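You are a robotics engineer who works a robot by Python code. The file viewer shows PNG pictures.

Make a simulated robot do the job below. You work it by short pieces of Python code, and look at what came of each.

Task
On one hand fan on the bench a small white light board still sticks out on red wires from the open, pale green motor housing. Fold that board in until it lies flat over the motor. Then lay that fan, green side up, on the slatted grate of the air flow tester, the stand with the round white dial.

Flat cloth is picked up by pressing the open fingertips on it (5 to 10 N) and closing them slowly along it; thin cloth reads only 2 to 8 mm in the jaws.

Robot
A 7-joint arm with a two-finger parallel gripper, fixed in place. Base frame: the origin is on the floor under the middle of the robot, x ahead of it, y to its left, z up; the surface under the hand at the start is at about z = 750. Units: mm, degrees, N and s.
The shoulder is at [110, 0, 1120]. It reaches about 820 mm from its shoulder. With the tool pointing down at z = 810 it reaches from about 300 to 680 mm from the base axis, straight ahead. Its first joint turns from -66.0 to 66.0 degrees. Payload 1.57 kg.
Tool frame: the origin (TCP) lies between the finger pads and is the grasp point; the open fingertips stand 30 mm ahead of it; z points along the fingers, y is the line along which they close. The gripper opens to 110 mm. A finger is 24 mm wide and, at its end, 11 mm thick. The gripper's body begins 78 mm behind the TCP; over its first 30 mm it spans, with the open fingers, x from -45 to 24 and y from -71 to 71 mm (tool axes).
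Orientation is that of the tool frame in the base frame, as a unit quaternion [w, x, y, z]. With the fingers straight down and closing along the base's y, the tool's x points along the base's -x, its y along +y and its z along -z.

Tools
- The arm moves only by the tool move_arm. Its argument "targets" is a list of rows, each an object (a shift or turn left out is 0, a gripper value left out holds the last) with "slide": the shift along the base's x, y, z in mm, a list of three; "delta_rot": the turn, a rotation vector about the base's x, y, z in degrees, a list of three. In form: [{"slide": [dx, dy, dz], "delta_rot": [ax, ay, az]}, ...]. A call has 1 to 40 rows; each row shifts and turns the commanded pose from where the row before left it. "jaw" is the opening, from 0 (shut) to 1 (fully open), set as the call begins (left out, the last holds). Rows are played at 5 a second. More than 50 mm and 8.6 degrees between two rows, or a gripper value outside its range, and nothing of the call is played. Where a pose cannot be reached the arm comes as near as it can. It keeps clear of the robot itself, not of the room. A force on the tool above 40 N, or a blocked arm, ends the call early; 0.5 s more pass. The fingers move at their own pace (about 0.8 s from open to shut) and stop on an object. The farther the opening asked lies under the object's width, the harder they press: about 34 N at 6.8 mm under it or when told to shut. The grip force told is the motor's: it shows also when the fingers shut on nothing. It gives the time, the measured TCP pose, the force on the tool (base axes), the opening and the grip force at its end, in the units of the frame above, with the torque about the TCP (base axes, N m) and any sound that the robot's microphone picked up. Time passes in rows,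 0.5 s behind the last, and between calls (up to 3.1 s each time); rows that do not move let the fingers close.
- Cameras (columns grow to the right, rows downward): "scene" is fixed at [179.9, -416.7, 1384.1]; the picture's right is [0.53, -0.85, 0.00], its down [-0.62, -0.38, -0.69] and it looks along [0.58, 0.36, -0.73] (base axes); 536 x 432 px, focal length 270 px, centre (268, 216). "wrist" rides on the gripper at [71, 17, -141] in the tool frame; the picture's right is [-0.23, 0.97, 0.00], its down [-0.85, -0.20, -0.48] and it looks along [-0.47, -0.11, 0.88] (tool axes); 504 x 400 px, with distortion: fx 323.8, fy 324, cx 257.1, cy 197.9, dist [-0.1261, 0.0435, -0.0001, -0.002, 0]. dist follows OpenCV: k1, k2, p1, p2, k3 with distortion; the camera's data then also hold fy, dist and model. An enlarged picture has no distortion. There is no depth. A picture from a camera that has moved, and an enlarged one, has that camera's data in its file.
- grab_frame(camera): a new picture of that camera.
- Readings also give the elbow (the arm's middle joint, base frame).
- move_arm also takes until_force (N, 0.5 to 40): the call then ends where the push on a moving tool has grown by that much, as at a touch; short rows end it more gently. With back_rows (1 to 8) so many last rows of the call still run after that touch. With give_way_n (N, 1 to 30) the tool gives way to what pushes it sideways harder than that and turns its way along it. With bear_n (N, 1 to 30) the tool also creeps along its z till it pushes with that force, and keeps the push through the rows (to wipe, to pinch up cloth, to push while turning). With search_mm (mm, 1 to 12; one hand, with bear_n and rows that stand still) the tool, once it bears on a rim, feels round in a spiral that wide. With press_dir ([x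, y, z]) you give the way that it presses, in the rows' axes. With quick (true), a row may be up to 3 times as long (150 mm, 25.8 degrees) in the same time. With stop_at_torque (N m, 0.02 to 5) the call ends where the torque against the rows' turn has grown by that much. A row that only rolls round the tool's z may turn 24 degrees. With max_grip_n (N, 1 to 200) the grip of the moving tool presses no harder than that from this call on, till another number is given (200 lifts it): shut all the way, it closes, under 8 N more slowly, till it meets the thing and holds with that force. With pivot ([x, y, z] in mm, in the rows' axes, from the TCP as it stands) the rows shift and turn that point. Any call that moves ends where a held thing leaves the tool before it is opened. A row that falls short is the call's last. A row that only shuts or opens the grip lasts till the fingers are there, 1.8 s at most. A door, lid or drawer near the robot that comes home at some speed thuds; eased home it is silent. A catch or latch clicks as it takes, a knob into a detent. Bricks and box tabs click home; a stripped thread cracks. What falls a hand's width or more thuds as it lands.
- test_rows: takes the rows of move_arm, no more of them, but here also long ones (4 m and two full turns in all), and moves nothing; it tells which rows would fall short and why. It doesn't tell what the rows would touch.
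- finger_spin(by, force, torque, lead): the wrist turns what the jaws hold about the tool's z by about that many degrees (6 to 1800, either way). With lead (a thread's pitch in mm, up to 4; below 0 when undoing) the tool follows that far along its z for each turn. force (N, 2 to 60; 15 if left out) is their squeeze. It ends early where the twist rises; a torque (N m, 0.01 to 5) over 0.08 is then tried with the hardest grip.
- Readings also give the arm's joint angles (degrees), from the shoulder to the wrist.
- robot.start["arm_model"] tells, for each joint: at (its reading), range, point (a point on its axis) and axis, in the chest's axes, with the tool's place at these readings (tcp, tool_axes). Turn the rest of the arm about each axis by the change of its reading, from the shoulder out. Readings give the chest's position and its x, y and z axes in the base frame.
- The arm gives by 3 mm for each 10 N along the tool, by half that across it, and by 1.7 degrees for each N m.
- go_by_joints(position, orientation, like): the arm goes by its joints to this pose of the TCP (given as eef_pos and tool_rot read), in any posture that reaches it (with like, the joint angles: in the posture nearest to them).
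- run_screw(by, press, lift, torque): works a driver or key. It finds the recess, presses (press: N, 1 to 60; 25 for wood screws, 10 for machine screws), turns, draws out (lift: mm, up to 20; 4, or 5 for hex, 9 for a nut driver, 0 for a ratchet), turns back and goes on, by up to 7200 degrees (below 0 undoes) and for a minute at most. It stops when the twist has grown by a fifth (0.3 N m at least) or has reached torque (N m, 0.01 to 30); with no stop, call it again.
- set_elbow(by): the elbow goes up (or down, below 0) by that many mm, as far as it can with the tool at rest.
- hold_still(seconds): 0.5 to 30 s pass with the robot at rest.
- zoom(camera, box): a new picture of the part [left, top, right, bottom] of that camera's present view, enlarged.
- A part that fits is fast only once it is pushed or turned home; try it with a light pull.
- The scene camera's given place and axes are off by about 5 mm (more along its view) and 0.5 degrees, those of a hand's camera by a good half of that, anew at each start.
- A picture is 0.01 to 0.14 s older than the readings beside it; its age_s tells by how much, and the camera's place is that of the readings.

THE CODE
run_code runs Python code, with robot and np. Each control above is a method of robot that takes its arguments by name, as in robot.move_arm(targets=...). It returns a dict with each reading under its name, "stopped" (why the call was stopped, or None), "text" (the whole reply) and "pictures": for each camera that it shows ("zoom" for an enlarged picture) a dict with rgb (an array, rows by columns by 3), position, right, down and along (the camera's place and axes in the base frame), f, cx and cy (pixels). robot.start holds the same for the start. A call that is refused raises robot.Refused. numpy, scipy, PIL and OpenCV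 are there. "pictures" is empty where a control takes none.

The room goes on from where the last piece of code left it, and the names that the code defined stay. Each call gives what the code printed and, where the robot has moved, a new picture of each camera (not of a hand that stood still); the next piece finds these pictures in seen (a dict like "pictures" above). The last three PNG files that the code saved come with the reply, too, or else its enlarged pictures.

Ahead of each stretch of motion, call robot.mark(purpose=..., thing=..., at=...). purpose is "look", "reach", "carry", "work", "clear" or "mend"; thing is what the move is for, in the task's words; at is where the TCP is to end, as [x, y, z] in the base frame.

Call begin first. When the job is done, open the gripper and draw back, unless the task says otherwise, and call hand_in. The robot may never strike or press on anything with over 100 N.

Request:
begin()

```text
The code runs in /workdir/runs/start0.
time: 0.0
eef_pos: [447.3, -49.8, 1077.5]
tool_rot: [0.0, 0.0, 1.0, 0.0]
ft_force: [-0.1, 0.2, 0.4]
ft_torque: [0.01, 0.0, 0.02]
grip_width: 109.9
grip_force: 0.1
joint angles: [1.8, 16.9, 1.6, 108.8, -0.6, 54.3, 0.1]
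elbow: [234.3, -1.2, 1434.0]
chest position: [109.9, -0.3, 1119.5]
chest axes: [[1.0, -0.0002, 0.0], [0.0002, 1.0, 0.0], [0.0, 0.0, 1.0]]
at 0 s; pictures: scene, wrist
```

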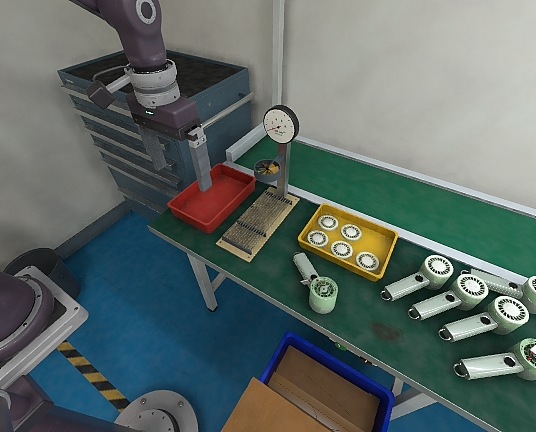

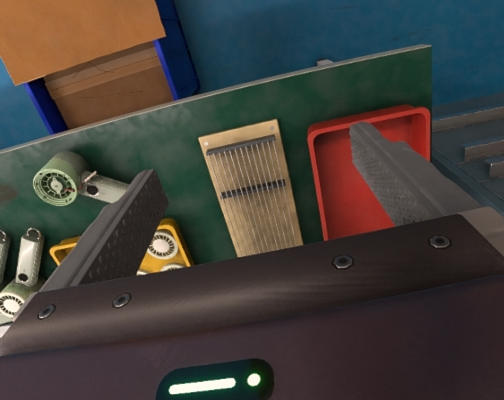

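```python
from PIL import Image
import cv2
print(robot.start.keys())
print(robot.start["arm_model"])
for k,v in robot.start["pictures"].items():
    print(k,{a:b for a,b in v.items() if a!='rgb'})
def zs(cam,box,name):
    r=robot.zoom(camera=cam,box=box)
    p=r["pictures"]["zoom"]
    Image.fromarray(p['rgb']).save(name)
    print({a:b for a,b in p.items() if a!='rgb'},p['rgb'].shape)
    return p
z1=zs("scene",[280,240,360,320],"z1.png")
z2=zs("wrist",[20,130,140,230],"z2.png")
z3=zs("scene",[200,90,340,270],"z3.png")
```

```text
dict_keys(['stopped', 'text', 'time', 'eef_pos', 'tool_rot', 'ft_force', 'ft_torque', 'grip_width', 'grip_force', 'joint angles', 'elbow', 'chest position', 'chest axes', 'pictures', 'arm_model'])
{'at': [1.76, 16.95, 1.58, 108.76, -0.56, 54.3, 0.09], 'range': [[-64.0, 64.0], [-84.0, 118.0], [-147.0, 147.0], [2.0, 147.0], [-164.0, 164.0], [-115.0, 115.0], [-172.0, 172.0]], 'point': [[0.0, 0.0, -114.0], [0.0, 0.0, 0.0], [29.4, -0.9, 96.5], [123.8, -3.1, 313.9], [202.8, -3.2, 290.3], [337.4, -49.4, 193.7], [337.4, -49.4, 129.7]], 'axis': [[0.0, 0.0, -1.0], [0.0308, 0.9995, 0.0], [0.2914, -0.009, 0.9566], [0.0044, 1.0, 0.008], [0.8121, 0.0012, -0.5835], [-0.0014, 1.0, 0.0], [0.0, 0.0, -1.0]], 'slides': [False, False, False, False, False, False, False], 'tcp': [337.4, -49.4, -43.3], 'tool_axes': [[-1.0, 0.0002, 0.0], [0.0002, 1.0, 0.0], [0.0, 0.0, -1.0]]}
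scene {'position': array([ 179.9, -416.7, 1384.1]), 'right': array([ 0.5263, -0.8503,  0.    ]), 'down': array([-0.6187, -0.3829, -0.6859]), 'along': array([ 0.5833,  0.361 , -0.7277]), 'f': 269.8, 'cx': 268.0, 'cy': 216.0, 'age_s': 0.038}
wrist {'position': array([ 376.5,  -33.2, 1218.3]), 'right': array([ 0.2266,  0.974 , -0.0014]), 'down': array([ 0.8558, -0.1985,  0.4776]), 'along': array([ 0.4649, -0.1094, -0.8786]), 'f': 323.8, 'cx': 257.1, 'cy': 197.9, 'fy': 324.0, 'dist': array([-1.261e-01,  4.350e-02, -1.000e-04, -2.000e-03,  0.000e+00]), 'model': 'radial', 'age_s': 0.049}
{'position': array([ 179.9, -416.7, 1384.1]), 'right': array([ 0.5263, -0.8503,  0.    ]), 'down': array([-0.6187, -0.3829, -0.6859]), 'along': array([ 0.5833,  0.361 , -0.7277]), 'f': 1457.0, 'cx': -12.8, 'cy': -129.6, 'age_s': 0.038} (432, 536, 3)
{'position': array([ 376.5,  -33.2, 1218.3]), 'right': array([ 0.2266,  0.974 , -0.0014]), 'down': array([ 0.8558, -0.1985,  0.4776]), 'along': array([ 0.4649, -0.1094, -0.8786]), 'f': 1204.2, 'cx': 941.2, 'cy': 268.6, 'age_s': 0.049} (396, 504, 3)
{'position': array([ 179.9, -416.7, 1384.1]), 'right': array([ 0.5263, -0.8503,  0.    ]), 'down': array([-0.6187, -0.3829, -0.6859]), 'along': array([ 0.5833,  0.361 , -0.7277]), 'f': 647.6, 'cx': 263.2, 'cy': 302.4, 'age_s': 0.038} (432, 536, 3)
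at 0 s; pictures: z1.png, z2.png, z3.png
```

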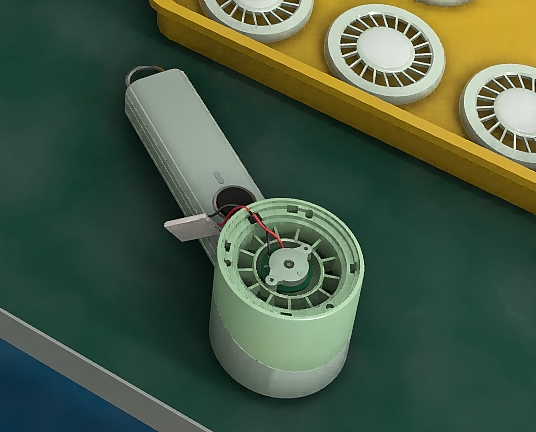

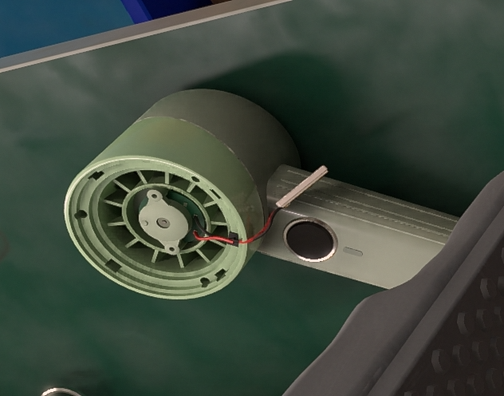

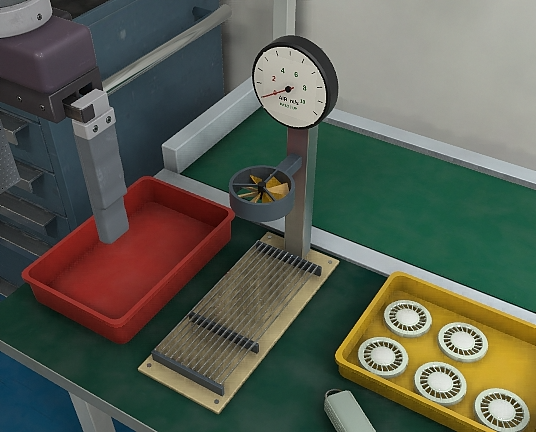

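```python
z4=zs("scene",[436,300,536,400],"z1.png")
z5=zs("scene",[296,266,341,302],"z2.png")
z6=zs("wrist",[55,160,110,204],"z3.png")
```

```text
{'position': array([ 179.9, -416.7, 1384.1]), 'right': array([ 0.5263, -0.8503,  0.    ]), 'down': array([-0.6187, -0.3829, -0.6859]), 'along': array([ 0.5833,  0.361 , -0.7277]), 'f': 1165.6, 'cx': -621.8, 'cy': -362.9, 'age_s': 0.038} (432, 536, 3)
{'position': array([ 179.9, -416.7, 1384.1]), 'right': array([ 0.5263, -0.8503,  0.    ]), 'down': array([-0.6187, -0.3829, -0.6859]), 'along': array([ 0.5833,  0.361 , -0.7277]), 'f': 3213.9, 'cx': -333.5, 'cy': -594.0, 'age_s': 0.038} (432, 536, 3)
{'position': array([ 376.5,  -33.2, 1218.3]), 'right': array([ 0.2266,  0.974 , -0.0014]), 'down': array([ 0.8558, -0.1985,  0.4776]), 'along': array([ 0.4649, -0.1094, -0.8786]), 'f': 2686.8, 'cx': 1752.3, 'cy': 335.4, 'age_s': 0.049} (396, 504, 3)
at 0 s; pictures: z1.png, z2.png, z3.png
```

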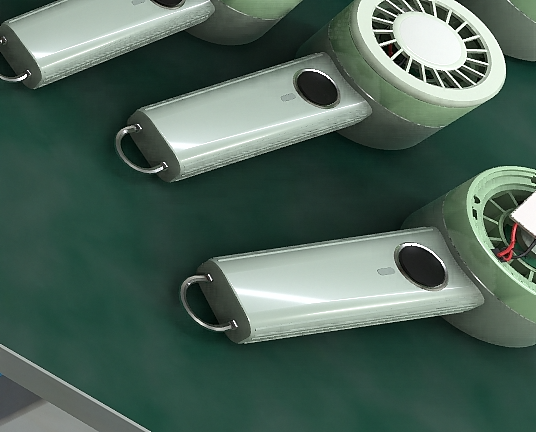

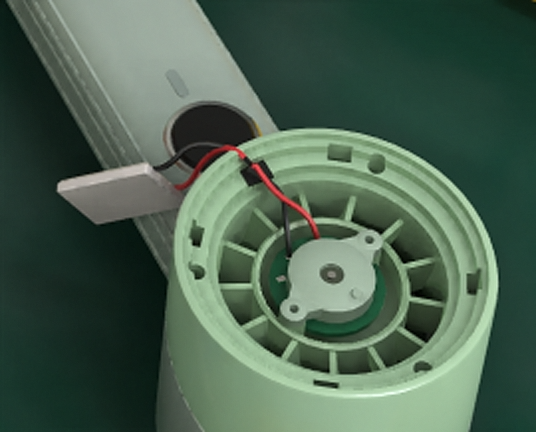

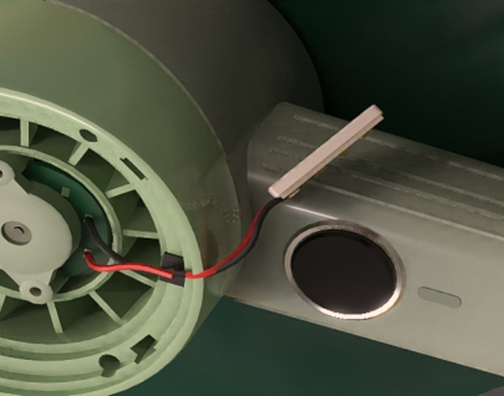

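```python
z7=zs("scene",[208,180,308,265],"z4.png")
z8=zs("wrist",[160,110,340,260],"z5.png")
z9=zs("scene",[235,135,315,205],"z6.png")
```

```text
{'position': array([ 179.9, -416.7, 1384.1]), 'right': array([ 0.5263, -0.8503,  0.    ]), 'down': array([-0.6187, -0.3829, -0.6859]), 'along': array([ 0.5833,  0.361 , -0.7277]), 'f': 1371.3, 'cx': 318.8, 'cy': 183.0, 'age_s': 0.038} (432, 536, 3)
{'position': array([ 376.5,  -33.2, 1218.3]), 'right': array([ 0.2266,  0.974 , -0.0014]), 'down': array([ 0.8558, -0.1985,  0.4776]), 'along': array([ 0.4649, -0.1094, -0.8786]), 'f': 839.7, 'cx': 270.5, 'cy': 232.1, 'age_s': 0.049} (396, 504, 3)
{'position': array([ 179.9, -416.7, 1384.1]), 'right': array([ 0.5263, -0.8503,  0.    ]), 'down': array([-0.6187, -0.3829, -0.6859]), 'along': array([ 0.5833,  0.361 , -0.7277]), 'f': 1665.2, 'cx': 224.8, 'cy': 499.9, 'age_s': 0.038} (432, 536, 3)
at 0 s; pictures: z4.png, z5.png, z6.png
```

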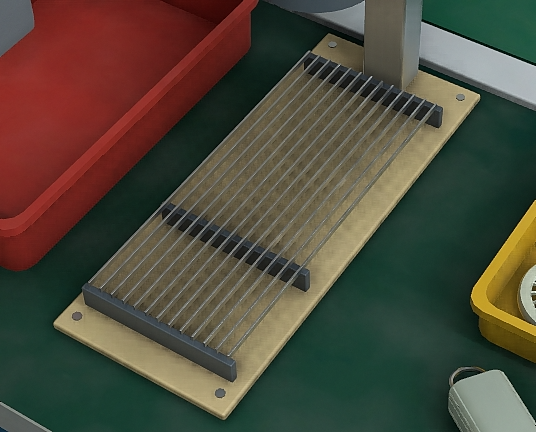

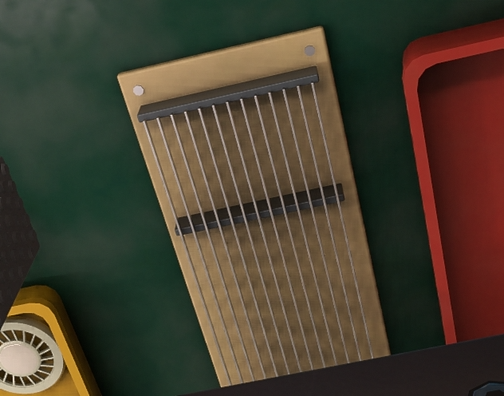

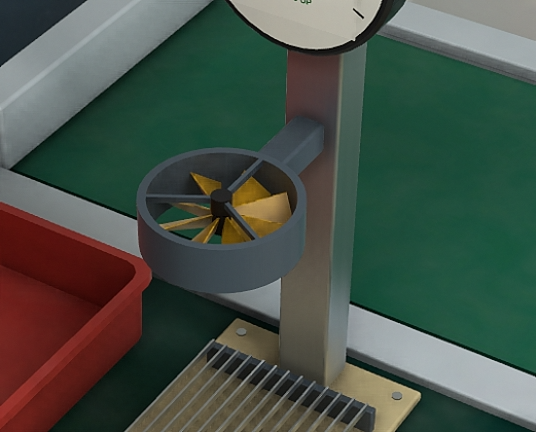

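```python
np.set_printoptions(precision=1,suppress=True)
def ray(p,uv):
    u,v=uv
    if 'dist' in p and p.get('dist') is not None:
        K=np.array([[p['f'],0,p['cx']],[0,p.get('fy',p['f']),p['cy']],[0,0,1]])
        x,y=cv2.undistortPoints(np.array([[[u,v]]],float),K,np.array(p['dist']))[0,0]
    else:
        x=(u-p['cx'])/p['f'];y=(v-p['cy'])/p['f']
    d=x*np.array(p['right'])+y*np.array(p['down'])+np.array(p['along'])
    return np.array(p['position']),d/np.linalg.norm(d)
def tri(*obs):
    A=np.zeros((3,3));b=np.zeros(3);R=[]
    for p,uv in obs:
        o,d=ray(p,uv);M=np.eye(3)-np.outer(d,d);A+=M;b+=M@o;R.append((o,M))
    X=np.linalg.solve(A,b)
    return X,np.array([np.linalg.norm(M@(X-o)) for o,M in R])
def onz(p,uv,z):
    o,d=ray(p,uv);return o+d*(z-o[2])/d[2]
def proj(p,X):
    d=np.array(X,float)-p['position']
    x=d@p['right']/(d@p['along']);y=d@p['down']/(d@p['along'])
    if p.get('dist') is not None:
        k1,k2,p1,p2,k3=p['dist'];r2=x*x+y*y;s=1+k1*r2+k2*r2*r2
        x,y=x*s+2*p1*x*y+p2*(r2+2*x*x),y*s+p1*(r2+2*y*y)+2*p2*x*y
    return np.array([p['cx']+p['f']*x,p['cy']+p.get('fy',p['f'])*y]).T
print('shaft',tri((z5,(331,273)),(z6,(15,233))))
print('shaft',tri((z1,(289,264)),(z2,(163,222))))
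print('scr',tri((z5,(370,240)),(z2,(171,250))))
print('scr',tri((z5,(293,309)),(z2,(153,197))))
print('clip',tri((z5,(256,172)),(z6,(172,269))))
for n,a,b in [('outer top',(58,184),(375,105)),('inner top',(146,164),(270,192)),('outer low',(98,223),(383,118)),('inner low',(185,203),(281,202))]:
    print(n,tri((z5,a),(z6,b)))
print('button',tri((z5,(212,138)),(z6,(345,270))))
print('plate screws',tri((z7,(77,316)),(z8,(309,50))),tri((z7,(220,393)),(z8,(138,90))))
print('plate corners',tri((z7,(54,322)),(z8,(323,27))),tri((z7,(225,416)),(z8,(118,75))))
print('bar',tri((z7,(83,289)),(z8,(317,68))),tri((z7,(232,366)),(z8,(139,108))))
print('mid bar',tri((z7,(165,204)),(z8,(342,192))),tri((z7,(307,272)),(z8,(177,229))))
```

```text
shaft (array([ 507.2, -365.2,  812.8]), array([1.3, 1.3]))
shaft (array([ 507.2, -365.4,  812.2]), array([1.4, 1.4]))
scr (array([ 518.5, -368.8,  811.9]), array([1.1, 1.1]))
scr (array([ 496.2, -362.2,  813.6]), array([1., 1.]))
clip (array([ 519.8, -343.4,  812.1]), array([1.6, 1.6]))
outer top (array([ 505.9, -307.5,  794.2]), array([2.3, 2.3]))
inner top (array([ 512. , -323.2,  808. ]), array([1.8, 1.8]))
outer low (array([ 511.8, -316.3,  779.3]), array([1.1, 1.1]))
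inner low (array([ 517.8, -331.8,  793.5]), array([0.7, 0.7]))
button (array([ 534.6, -329.5,  791. ]), array([1.8, 1.8]))
plate screws (array([514.4, -44.4, 761.1]), array([3.1, 3.1])) (array([ 514.8, -143.8,  760.2]), array([2.5, 2.5]))
plate corners (array([504.6, -34.6, 759.1]), array([3.7, 3.7])) (array([ 505.1, -153.2,  757.2]), array([3., 3.]))
bar (array([522.9, -42.5, 773.7]), array([4.6, 4.6])) (array([ 523.6, -144.4,  772.6]), array([4.8, 4.8]))
mid bar (array([601.2, -43. , 771.9]), array([4.9, 4.9])) (array([ 601.8, -144.6,  772.6]), array([3.9, 3.9]))
at 0 s; pictures: none, as the robot has not moved
```

```python
o,d1=ray(z6,(379,111));_,d2=ray(z6,(275,197))
n=np.cross(d1,d2);n/=np.linalg.norm(n);print(n*100)
C=[]
for uv in [(58,188),(147,168),(185,204),(98,223)]:
    os_,ds=ray(z5,uv);t=((o-os_)@n)/(ds@n);X=os_+t*ds;C.append(X);print(X,proj(z6,X))
C=np.array(C);print(np.linalg.norm(C[1]-C[0]),np.linalg.norm(C[3]-C[0]),(C[1]-C[0])@(C[3]-C[0]))
X=tri((z5,(256,172)),(z6,(172,269)))[0];print(proj(z6,onz(z5,(256,172),X[2])))
za=zs("scene",[496,332,536,376],"z1.png")
zb=zs("scene",[296,272,324,294],"z2.png")
zc=zs("wrist",[68,166,102,196],"z3.png")
```

```text
[-91.8 -39.6  -2.3]
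[ 505.9 -308.9  797.1] [359.5 127.2]
[ 512.3 -324.4  809.8] [258.7 210.6]
[ 516.1 -332.6  797.4] [261.5 208.2]
[ 509.9 -317.4  784.8] [357.9 128.6]
21.005625248002683 15.440550973649405 -0.2550172751891517
[175.4 287.4]
{'position': array([ 179.9, -416.7, 1384.1]), 'right': array([ 0.5, -0.9,  0. ]), 'down': array([-0.6, -0.4, -0.7]), 'along': array([ 0.6,  0.4, -0.7]), 'f': 2649.2, 'cx': -2095.3, 'cy': -1138.9, 'age_s': 0.038} (432, 536, 3)
{'position': array([ 179.9, -416.7, 1384.1]), 'right': array([ 0.5, -0.9,  0. ]), 'down': array([-0.6, -0.4, -0.7]), 'along': array([ 0.6,  0.4, -0.7]), 'f': 4317.1, 'cx': -404.0, 'cy': -856.0, 'age_s': 0.038} (432, 536, 3)
{'position': array([ 376.5,  -33.2, 1218.3]), 'right': array([ 0.2,  1. , -0. ]), 'down': array([ 0.9, -0.2,  0.5]), 'along': array([ 0.5, -0.1, -0.9]), 'f': 4101.7, 'cx': 2504.3, 'cy': 420.5, 'age_s': 0.049} (396, 504, 3)
at 0 s; pictures: z1.png, z2.png, z3.png
```

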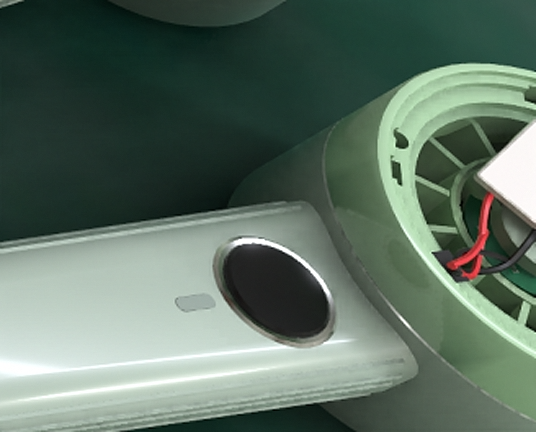

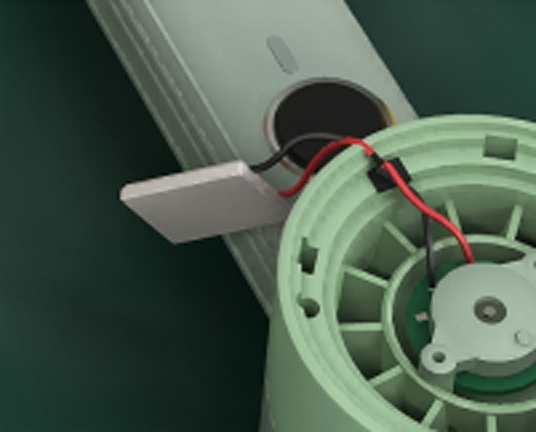

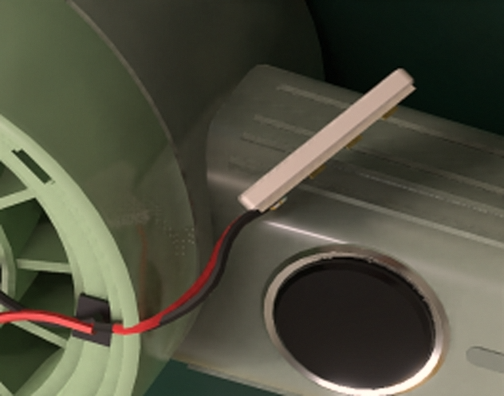

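```python
def circ(P):
    P=np.array(P)[:,:2];A=np.c_[2*P,np.ones(len(P))];s=np.linalg.lstsq(A,(P**2).sum(1),rcond=None)[0]
    r=np.sqrt(s[2]+s[0]**2+s[1]**2);return s[:2],r,np.linalg.norm(P-s[:2],axis=1)-r
rim=[(174,245),(200,173),(310,128),(400,150),(470,210),(497,290),(470,362),(365,400),(270,375),(205,320)]
for z in (810,815,820):print(z,circ([onz(z5,u,z) for u in rim]))
rimw=[(65,207),(80,172),(122,155),(180,165),(230,200),(248,245),(230,283),(180,299),(120,285),(80,250)]
for z in (810,815,820):print(z,circ([onz(z2,u,z) for u in rimw]))
rim2=[(536,69),(480,64),(430,72),(395,100),(380,150),(392,210),(430,275),(480,322),(536,355)]
print(circ([onz(za,u,815) for u in rim2]))
for n_,u,z in [('btn',(275,290),791),('led',(195,302),791),('clip',(455,265),812),('corner',(478,178),818),('e1',(536,120),818),('e2',(536,215),818),('red',(489,197),817)]:print(n_,onz(za,u,z))
for n_,u,z in [('btn',(235,200),791),('led',(220,177),791),('endL',(133,85),789),('endR',(183,69),789)]:print(n_,onz(z1,u,z))
print(tri((z1,(220,177)),(z2,(353,251))))
print(circ([onz(z1,u,750) for u in [(209,325),(220,360),(250,388),(290,398),(325,387),(347,355)]]))
```

```text
810 (array([ 513.4, -364.8]), np.float64(30.25111287388288), array([ 1.3,  0.8, -0.9, -0.9, -0. ,  0.9,  1. , -0.9, -1.2, -0.2]))
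815 (array([ 510.5, -365.3]), np.float64(29.987647337624143), array([ 1.3,  0.8, -0.9, -0.9, -0. ,  0.9,  1. , -0.9, -1.2, -0.2]))
820 (array([ 507.6, -365.7]), np.float64(29.724181801362874), array([ 1.3,  0.8, -0.9, -0.9, -0. ,  0.9,  1. , -0.9, -1.2, -0.2]))
810 (array([ 508.9, -370.3]), np.float64(32.2318200090657), array([ 0.8, -0.4, -1.4, -0.7,  1.4,  1.2, -0.8, -1.8,  0.4,  1.2]))
815 (array([ 507.3, -366.1]), np.float64(31.837112440987895), array([ 0.8, -0.4, -1.4, -0.7,  1.4,  1.2, -0.8, -1.8,  0.4,  1.2]))
820 (array([ 505.6, -362. ]), np.float64(31.442404872916743), array([ 0.8, -0.4, -1.4, -0.7,  1.4,  1.2, -0.8, -1.8,  0.3,  1.1]))
(array([ 596.6, -781.6]), np.float64(32.88532922709547), array([ 1.4, -0.3, -0.9, -1. , -0.3,  0.8,  1.5,  0.4, -1.8]))
btn [ 569.2 -744.3  791. ]
led [ 558.  -730.5  791. ]
clip [ 579.5 -763.   812. ]
corner [ 596.8 -763.8  818. ]
e1 [ 616.2 -774.3  818. ]
e2 [ 594.6 -773.3  818. ]
red [ 594.4 -766.2  817. ]
btn [ 537.9 -329.5  791. ]
led [ 545.3 -318.4  791. ]
endL [ 571.1 -259.1  789. ]
endR [ 592.7 -275.7  789. ]
(array([ 544.8, -317.5,  787.9]), array([2.1, 2.1]))
(array([ 511. , -369.6]), np.float64(31.84158375676842), array([ 0., -0.,  0.,  0., -0.,  0.]))
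at 0 s; pictures: none, as the robot has not moved
```

```python
from scipy.spatial.transform import Rotation as Rot
def q2R(q): return Rot.from_quat([q[1],q[2],q[3],q[0]])
cmdP=np.array(robot.start['eef_pos'],float);cmdR=q2R(robot.start['tool_rot'])
R0=q2R([0,0,1,0])
def yawR(a): return Rot.from_euler('z',a,degrees=True)*R0
def rows_to(way,step=40,rstep=8,P=None,R=None,ease=False):
    P=cmdP.copy() if P is None else np.array(P,float);R=cmdR if R is None else R;rows=[]
    for p,r in way:
        p=np.array(p,float);r=R if r is None else r
        rv=(r*R.inv()).as_rotvec(degrees=True)
        n=max(1,int(np.ceil(max(np.linalg.norm(p-P)/step,np.linalg.norm(rv)/rstep)*(1.5 if ease else 1))))
        s=np.linspace(0,1,n+1)
        if ease:s=3*s**2-2*s**3
        for ds in np.diff(s): rows.append({'slide':((p-P)*ds).tolist(),'delta_rot':(rv*ds).tolist()})
        P,R=p,r
    return rows,P,R
def show(r):
    print({k:r.get(k) for k in ['stopped','time','eef_pos','tool_rot','ft_force','ft_torque','grip_width','grip_force','joint angles']})
    for l in r['text'].split('\n'):
        if 'sound' in l.lower() or 'hear' in l.lower():print(l)
def go(way,step=40,rstep=8,ease=False,**kw):
    global cmdP,cmdR,last
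    rows,P,R=rows_to(way,step,rstep,ease=ease)
    r=robot.move_arm(targets=rows,**kw);last=r
    if r['stopped']: cmdP=np.array(r['eef_pos'],float);cmdR=q2R(r['tool_rot'])
    else: cmdP,cmdR=P,R
    show(r);return r
robot.mark(purpose="reach",thing="light board of the hand fan",at=[525,-325,900])
r=go([([525,-325,900],R0)],step=48,ease=True)
w1=r['pictures']['wrist'];print(proj(w1,[510,-320,797]),proj(w1,[508,-365,815]))
```

```text
{'stopped': None, 'time': 2.7, 'eef_pos': [523.7, -326.5, 900.7], 'tool_rot': [-0.001, 0.0, 1.0, 0.0], 'ft_force': [-0.4, 0.0, 0.4], 'ft_torque': [0.01, -0.03, 0.03], 'grip_width': 109.9, 'grip_force': 0.0, 'joint angles': [35.3, 61.9, 4.7, 63.5, -5.0, 55.0, -30.1]}
Traceback (most recent call last):
  File "code7", line 31, in <module>
    w1=r['pictures']['wrist'];print(proj(w1,[510,-320,797]),proj(w1,[508,-365,815]))
       ~~~~~~~~~~~~~^^^^^^^^^
KeyError: 'wrist'
at 3 s; pictures: scene, wrist
```

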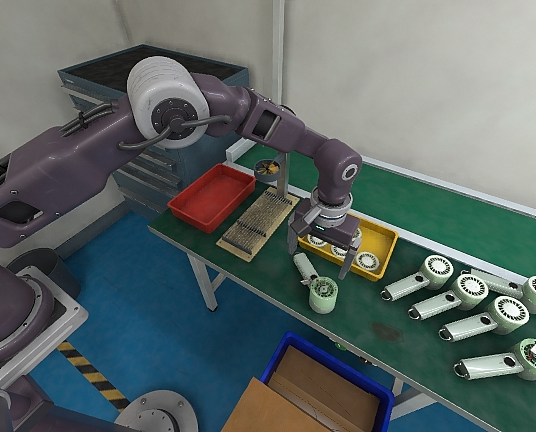

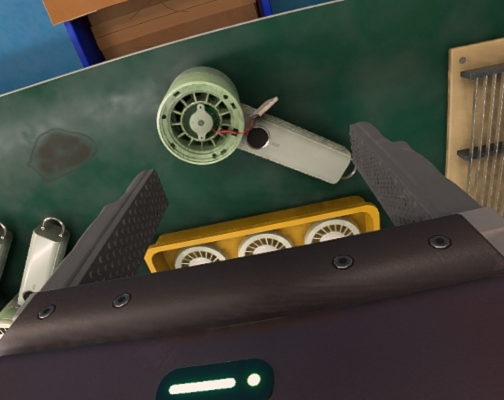

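```python
w1=seen['wrist']
a1=zs("wrist",[205,85,289,151],"z1.png")
a2=zs("wrist",[150,60,290,170],"z2.png")
a3=zs("wrist",[230,90,370,200],"z3.png")
```

```text
{'position': array([ 454. , -310.6, 1040.7]), 'right': array([0.2, 1. , 0. ]), 'down': array([ 0.9, -0.2,  0.5]), 'along': array([ 0.5, -0.1, -0.9]), 'f': 1887.7, 'cx': 311.5, 'cy': 669.3, 'age_s': 0.042} (396, 504, 3)
{'position': array([ 454. , -310.6, 1040.7]), 'right': array([0.2, 1. , 0. ]), 'down': array([ 0.9, -0.2,  0.5]), 'along': array([ 0.5, -0.1, -0.9]), 'f': 1117.2, 'cx': 384.3, 'cy': 491.7, 'age_s': 0.042} (396, 504, 3)
{'position': array([ 454. , -310.6, 1040.7]), 'right': array([0.2, 1. , 0. ]), 'down': array([ 0.9, -0.2,  0.5]), 'along': array([ 0.5, -0.1, -0.9]), 'f': 1130.5, 'cx': 96.4, 'cy': 387.9, 'age_s': 0.042} (396, 504, 3)
at 3 s; pictures: z1.png, z2.png, z3.png
```

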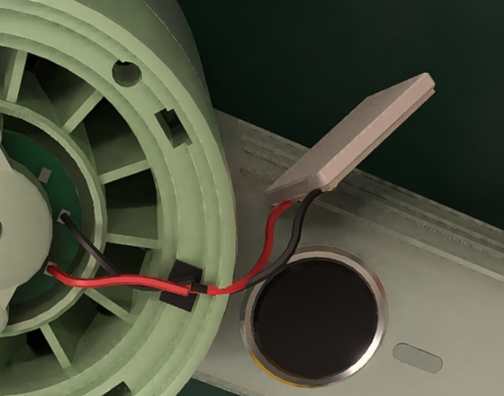

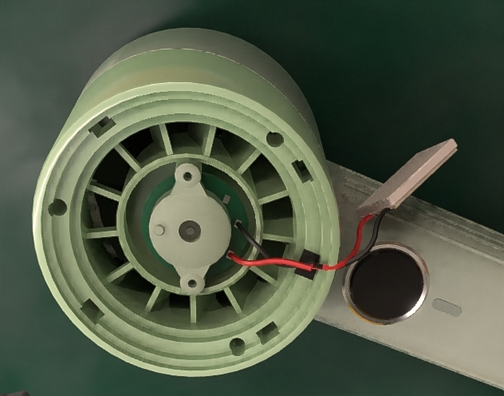

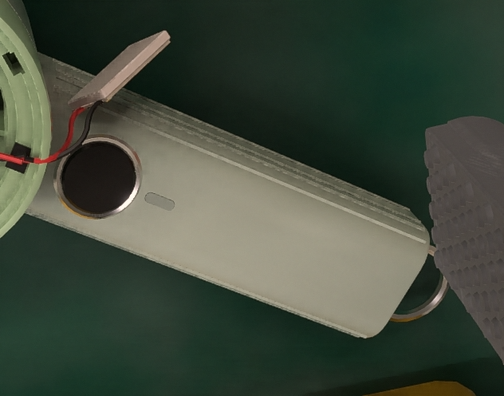

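```python
from scipy.optimize import least_squares
obs={
'shaft':[('s',z5,(331,273)),('w0',z6,(15,233)),('w1',a2,(190,231))],
'scrA':[('s',z5,(370,240)),('w0',z6,(36,292)),('w1',a2,(192,283))],
'scrB':[('s',z5,(293,309)),('w0',z2,(153,197)),('w1',a2,(187,176))],
'clip':[('s',zb,(389,173)),('w0',zc,(93,320)),('w1',a1,(182,286))],
'holeA':[('s',zb,(310,308)),('w0',z6,(88,135)),('w1',a1,(126,73))],
'holeB':[('s',z5,(376,162)),('w0',z6,(108,363)),('w1',a2,(237,346))],
'button':[('s',z5,(212,138)),('w0',z6,(345,270)),('w1',a1,(315,319))],
'led':[('s',zb,(282,54)),('w0',z6,(440,297)),('w1',a1,(418,358))],
'OT':[('s',zb,(121,197)),('w0',zc,(402,68)),('w1',a1,(426,73))],
'IT':[('s',zb,(248,173)),('w0',zc,(240,200)),('w1',a1,(316,174))],
'OL':[('s',zb,(174,243)),('w1',a1,(367,97))],
'redin':[('s',z5,(317,237)),('w0',z6,(88,255)),('w1',a1,(50,269))],
'root':[('s',zb,(368,148)),('w0',zc,(113,329)),('w1',a1,(208,290))],
'blackend':[('s',zb,(252,167)),('w0',zc,(258,212)),('w1',a1,(318,192))],
'redend':[('s',zb,(280,193)),('w1',a1,(288,204))],
'ps1':[('s',z7,(77,316)),('w0',z8,(309,50))],
'ps2':[('s',z7,(220,393)),('w0',z8,(138,90)),('w1',w1,(462.5,59.5))],
'pc2':[('s',z7,(225,416)),('w0',z8,(118,75)),('w1',w1,(449,48.5))],
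}
def adj(p,dp,dr):
    q=dict(p);R=Rot.from_rotvec(dr,degrees=True)
    q['position']=np.array(p['position'])+dp
    for k in('right','down','along'):q[k]=R.apply(p[k])
    return q
names=list(obs);X0=np.array([tri(*[(p,u) for _,p,u in obs[k]])[0] for k in names])
def camof(t,p,x):
    if t=='s':return adj(p,x[0:3],x[3:6])
    e=x[12:18] if t=='w0' else x[18:24]
    return adj(p,x[6:9]+e[:3],x[9:12]+e[3:])
sig=np.array([4,4,5,.4,.4,.4,2.5,2.5,2.5,.3,.3,.3]+[.5,.5,.5,.08,.08,.08]*2)
def res(x):
    X=x[24:].reshape(-1,3);r=list(x[:24]/sig)
    for k,P in zip(names,X):
        for t,p,u in obs[k]:
            r+=list((proj(camof(t,p,x),P)-u)/max(0.7,p['f']/1500))
    return np.array(r)
s=least_squares(res,np.r_[np.zeros(24),X0.ravel()],loss='soft_l1')
cal=s.x[:24];print(np.round(cal,2).tolist(),s.cost)
F=dict(zip(names,s.x[24:].reshape(-1,3)))
for k,x0 in zip(names,X0):print(k,F[k],x0,[np.round(proj(camof(t,p,cal),F[k])-u,0).tolist() for t,p,u in obs[k]])
L=F['OT']-F['IT'];S=F['OL']-F['OT'];print(L,S,np.linalg.norm(L),np.linalg.norm(S),L@S,np.cross(L,S)/np.linalg.norm(np.cross(L,S))*100)
```

```text
[0.59, 1.27, -0.12, -0.16, 0.22, 0.44, -0.23, -0.48, 0.03, 0.24, -0.16, -0.1, 0.02, 0.03, -0.02, 0.0, -0.01, 0.01, -0.03, -0.05, 0.02, 0.01, 0.0, -0.02] 10.87193465257964
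shaft [ 506.4 -363.3  811.8] [ 506.6 -364.4  813.2] [[0.0, -1.0], [0.0, 0.0], [-0.0, -0.0]]
scrA [ 517.5 -366.6  810.7] [ 517.9 -367.9  811.8] [[-1.0, -0.0], [0.0, -1.0], [-0.0, 0.0]]
scrB [ 495.4 -360.2  812.7] [ 495.6 -361.4  814.1] [[1.0, -3.0], [0.0, -1.0], [-0.0, 0.0]]
clip [ 519.2 -341.6  811. ] [ 519.3 -342.7  812.4] [[-0.0, -1.0], [1.0, 1.0], [-0.0, -0.0]]
holeA [ 492.4 -341.1  812.8] [ 492.6 -342.4  814.3] [[-1.0, -4.0], [1.0, -1.0], [-1.0, 0.0]]
holeB [ 532.9 -361.1  811.9] [ 533.2 -362.2  813.2] [[-0.0, 2.0], [-0.0, 1.0], [0.0, -0.0]]
button [ 533.8 -327.7  789.9] [ 533.9 -328.9  791.6] [[1.0, 0.0], [0.0, 2.0], [0.0, -1.0]]
led [ 543.5 -315.2  787.4] [ 543.6 -316.5  788.9] [[0.0, -2.0], [0.0, 0.0], [-0.0, -0.0]]
OT [ 504.9 -306.3  791.6] [ 504.9 -307.4  793.9] [[1.0, 1.0], [0.0, 1.0], [0.0, -0.0]]
IT [ 511.  -322.4  805.3] [ 511.3 -323.8  806.8] [[-4.0, -0.0], [-0.0, -2.0], [-0.0, 1.0]]
OL [ 508.5 -314.6  780.1] [ 507.3 -316.3  787.2] [[-1.0, 0.0], [-0.0, 0.0]]
redin [ 514.5 -357.7  806.8] [ 514.7 -358.6  808.5] [[1.0, 2.0], [-1.0, -0.0], [1.0, 0.0]]
root [ 519.7 -338.1  813.6] [ 519.7 -339.   815.5] [[3.0, 2.0], [-1.0, 1.0], [1.0, -0.0]]
blackend [ 513.7 -322.7  803.2] [ 513.8 -323.9  805. ] [[0.0, 0.0], [-0.0, 0.0], [0.0, -0.0]]
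redend [ 516.  -327.2  796.2] [ 515.3 -328.6  801.3] [[1.0, -0.0], [0.0, -0.0]]
ps1 [513.7 -42.1 757.3] [514.4 -44.4 761.1] [[0.0, -0.0], [0.0, -0.0]]
ps2 [ 513.8 -142.1  757.9] [ 513.7 -144.1  760.6] [[0.0, -0.0], [-0.0, -0.0], [-0.0, 0.0]]
pc2 [ 504.  -151.6  754. ] [ 503.8 -153.7  757.2] [[-0.0, 1.0], [-0.0, 0.0], [1.0, 1.0]]
[ -6.1  16.1 -13.7] [  3.6  -8.2 -11.5] 21.977491673078916 14.556670425511955 2.69028104097037 [-92.7 -37.3  -2.7]
at 3 s; pictures: none, as the robot has not moved
```

```python
def zavg(cam,box,name,n=4,up=2):
    ims=[]
    for i in range(n):
        p=robot.zoom(camera=cam,box=box)["pictures"]["zoom"];ims.append(p['rgb'].astype(float))
    p=dict(p);p['rgb']=np.mean(ims,0).astype(np.uint8)
    if up!=1:
        p['rgb']=cv2.resize(p['rgb'],None,fx=up,fy=up,interpolation=cv2.INTER_CUBIC)
        p['f']*=up;p['cx']*=up;p['cy']*=up
    Image.fromarray(p['rgb']).save(name);return p
b1=zavg("scene",[515,343,536,363],"z1.png")
b2=zavg("wrist",[222,112,262,144],"z2.png")
b3=zavg("wrist",[245,92,285,124],"z3.png")
```

```text
at 3 s; pictures: z1.png, z2.png, z3.png
```

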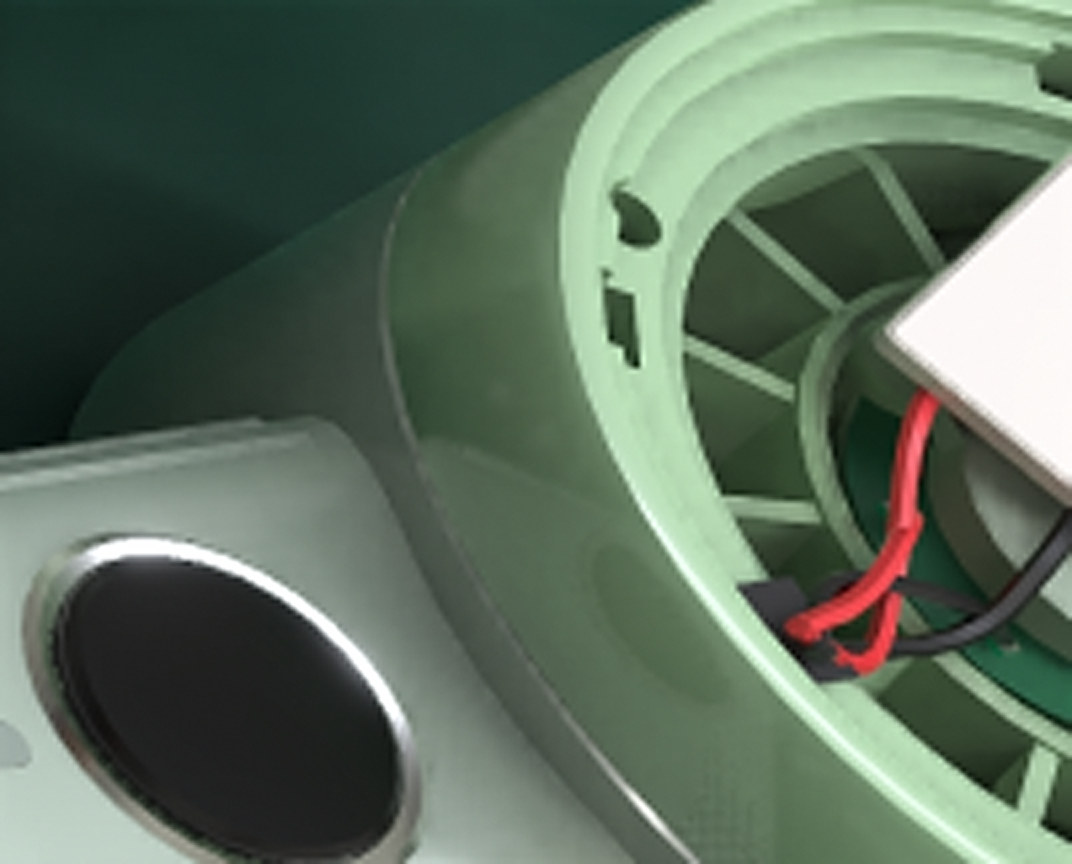

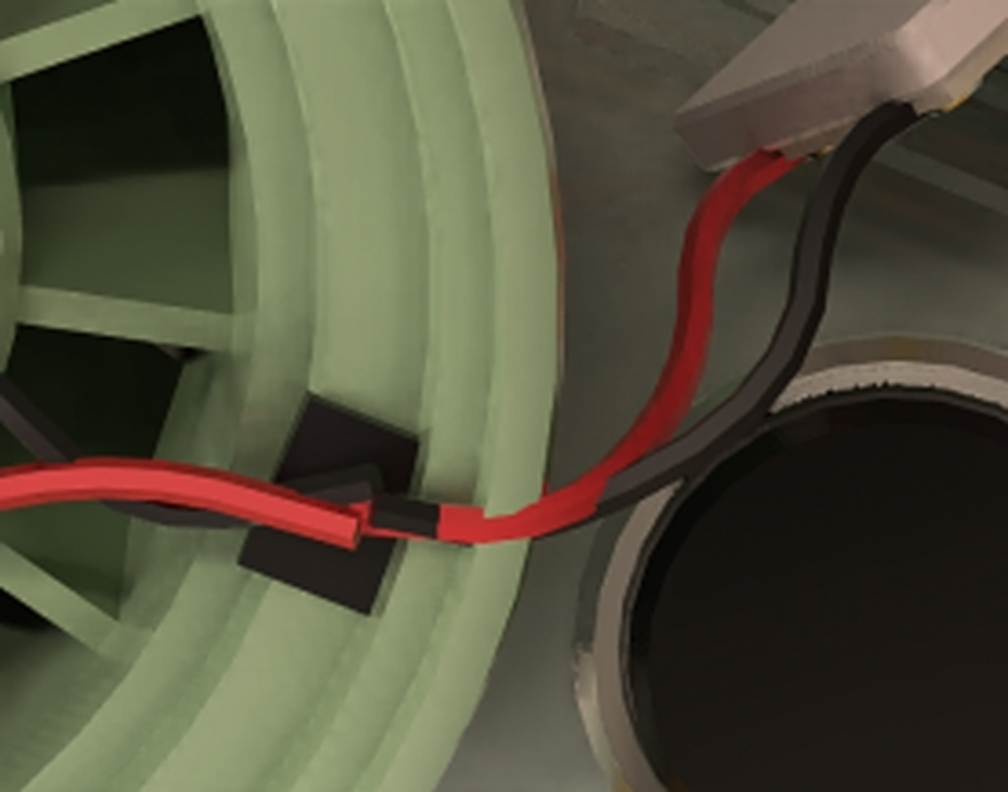

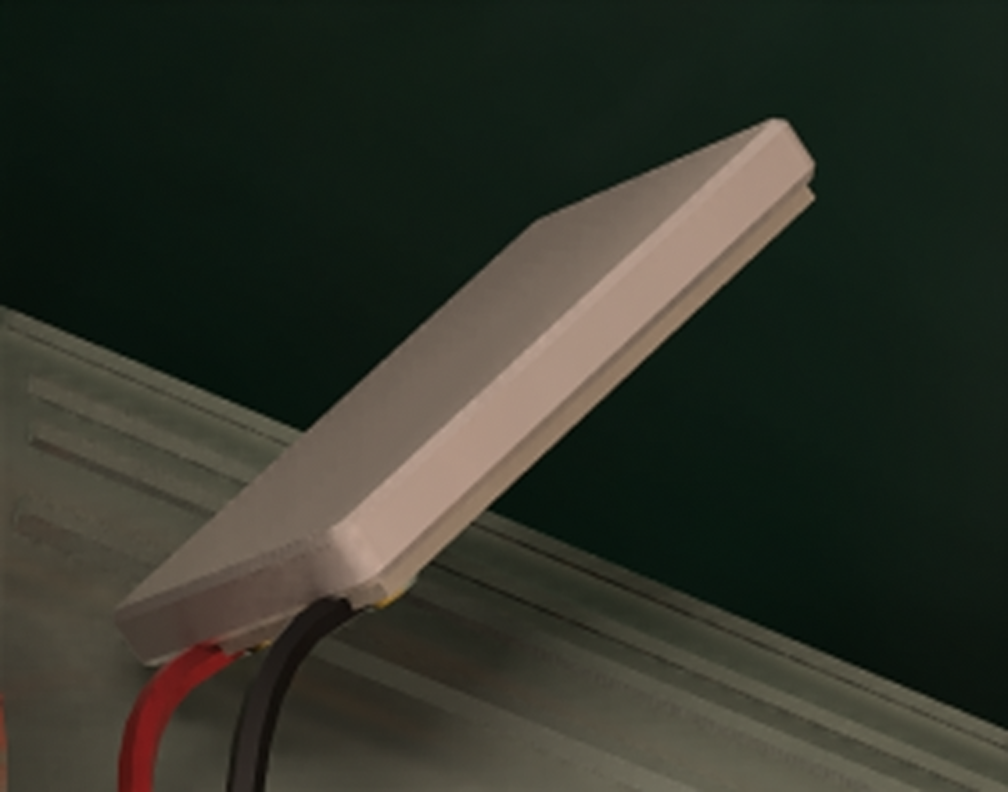

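```python
SC=lambda p:camof('s',p,cal)
W1=lambda p:camof('w1',p,cal)
W0=lambda p:camof('w0',p,cal)
az=lambda v:np.degrees(np.arctan2(v[1],v[0]))
B=SC(b1)
c=onz(B,(887,333),820);e1=onz(B,(1072,160),820)-c;e2=onz(B,(1072,482),820)-c
print(c,az(e1),az(e2),np.linalg.norm(e1),np.linalg.norm(e2))
fh=onz(B,(637,220),812);fs=onz(B,(620,322),812);fc=onz(B,(805,630),812);fb=onz(B,(215,700),790)
print(fh,fs,fc,fb)
A=W1(a2)
print('ours',onz(A,(237,346),812),onz(A,(266,333),812),onz(A,(307,263),812),F['button'])
# spokes of the folded fan
sp=[((730,212),(840,310)),((690,345),(792,392)),((725,507),(815,513)),((865,150),(940,265))]
M=[];b=[]
for u,v in sp:
    p,q=onz(B,u,808)[:2],onz(B,v,808)[:2];d=(q-p)/np.linalg.norm(q-p);nn=np.array([-d[1],d[0]]);M.append(nn);b.append(nn@p);print(az(-d))
print(np.linalg.lstsq(np.array(M),np.array(b),rcond=None)[0])
for u,v in [((215,258),(430,226)),((243,343),(478,305))]:print('fold handle',az(onz(SC(z4),u,783)-onz(SC(z4),v,783)))
for u,v in [((370,337),(40,218)),((425,232),(150,120))]:print('our handle',az(onz(W1(a3),u,785)-onz(W1(a3),v,785)))
print('clip dir',az(onz(W1(b2),(418,438),812)-onz(W1(b2),(311,393),812)),az(onz(W1(b2),(370,613),812)-onz(W1(b2),(240,565),812)))
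print(circ([onz(A,u,815) for u in [(33,225),(60,140),(185,83),(290,125),(340,230),(305,325),(195,377),(80,330)]]))
print('root',tri((SC(zb),(383,163)),(W0(zc),(95,327)),(W1(b2),(365,518))))
print('IL',onz(W1(b3),(117,612),793.8))
```

```text
[ 596.5 -759.4  820. ] -28.841030843675398 -114.17746436827382 20.674013315873832 10.10782942592951
[ 602.  -751.3  812. ] [ 594.3 -750.3  812. ] [ 579.5 -759.6  812. ] [ 570.4 -741.5  790. ]
ours [ 532.9 -361.1  812. ] [ 531.5 -354.1  812. ] [ 518.5 -341.5  812. ] [ 533.8 -327.7  789.9]
60.531312924788445
91.37992089891473
118.53681797813492
33.727081618037275
[ 598.5 -777.9]
fold handle 129.4601430082443
fold handle 129.70641585016708
our handle 55.70248909852846
our handle 54.561251518470286
clip dir 53.199007733416195 55.587653335027404
(array([ 507. , -363.6]), np.float64(30.828103035977485), array([ 0.3, -0.5, -0.6,  0.6,  0.6, -0.8, -0.2,  0.5]))
root (array([ 519.2, -340.4,  812.8]), array([0.1, 0. , 0.1]))
IL [ 514.5 -330.1  793.8]
at 3 s; pictures: none, as the robot has not moved
```

```python
f1=zavg("scene",[275,205,375,290],"z1.png",n=2)
f2=zavg("wrist",[330,105,470,235],"z2.png",n=1)
f3=zavg("wrist",[50,155,190,295],"z3.png",n=1)
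```

```text
at 3 s; pictures: z1.png, z2.png, z3.png
```

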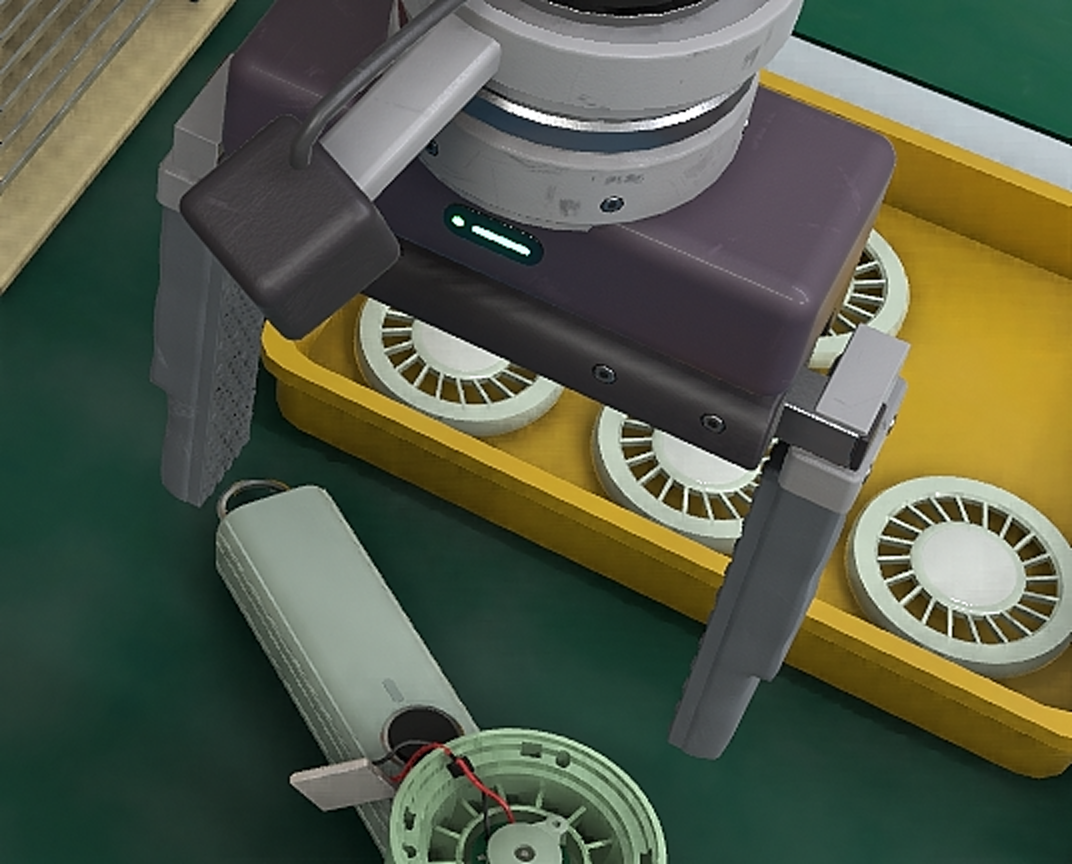

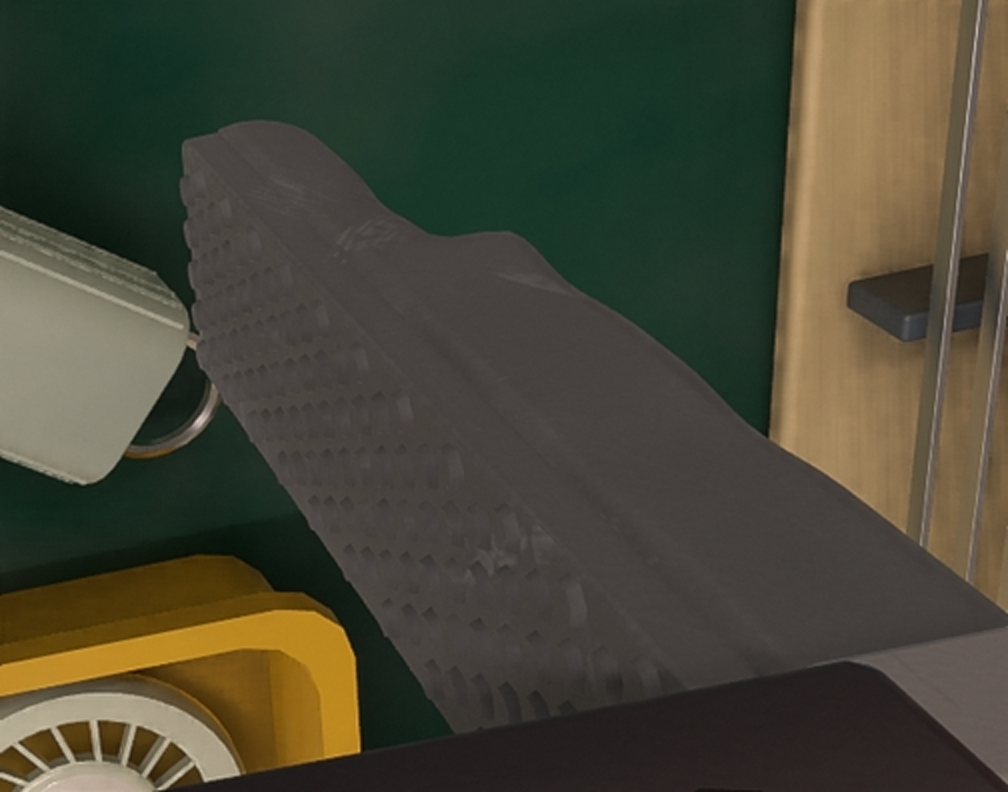

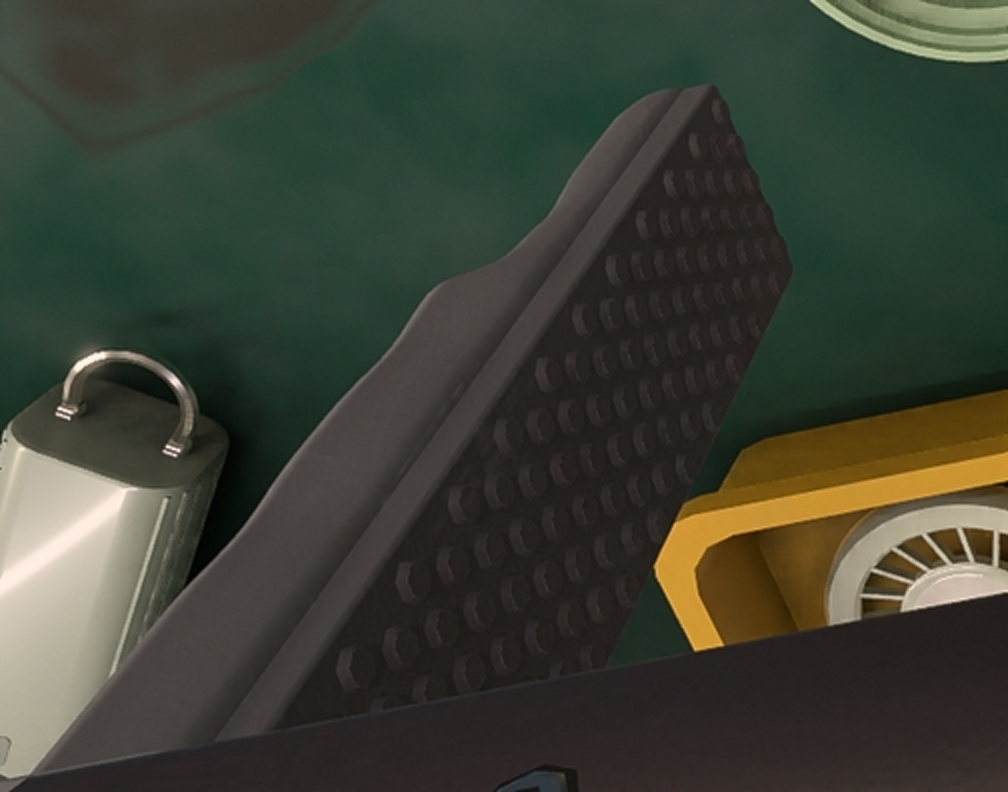

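```python
g=robot.grab_frame(camera="wrist");print(g.keys(),g['text'])
wp=g['pictures']['wrist']
Rw=np.c_[wp['right'],wp['down'],wp['along']]
w0=robot.start['pictures']['wrist']
Rw0=np.c_[w0['right'],w0['down'],w0['along']]
camRt=R0.inv().as_matrix()@Rw0;camPt=R0.inv().apply(w0['position']-np.array(robot.start['eef_pos']))
def toolpose(p):
    R=Rot.from_matrix(np.c_[p['right'],p['down'],p['along']]@camRt.T);return np.array(p['position'])-R.apply(camPt),R
P1,R1=toolpose(wp);print(camPt,P1,(R1*R0.inv()).as_rotvec(degrees=True)*10)
known=[('w1',f2,(183,142),(12,55,30)),('w1',f2,(200,362),(-12,55,30)),('w1',f3,(714,85),(12,-55,30)),('w1',f3,(792,268),(-12,-55,30)),('s',f1,(200,505),(12,55,30)),('s',f1,(669,742),(12,-55,30))]
for t,p,u,x in known:
    X=P1+R1.apply(x);print(u,proj(p,X),proj(camof(t,p,cal),X),R1.inv().apply(onz(camof(t,p,cal),u,X[2])-P1))
```

```text
dict_keys(['stopped', 'text', 'taken', 'pictures']) taken
[  70.8   16.6 -140.8] [ 524.8 -326.7  899.9] [ 1.8 -0.   0. ]
(183, 142) [188.  150.1] [185.9 146.2] [12.5 54.8 30. ]
(200, 362) [209.7 381.9] [208.  377.7] [-10.1  54.4  30. ]
(714, 85) [743.5  81.4] [742.4  81.4] [ 12.3 -58.1  30. ]
(792, 268) [821.5 272.1] [821.  271.7] [-10.8 -58.   30. ]
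(200, 505) [185.9 514.5] [201.  506.7] [11.7 55.5 30. ]
(669, 742) [642.9 741.9] [657.8 737.6] [ 11.7 -57.4  30. ]
at 3 s; pictures: none, as the robot has not moved
```

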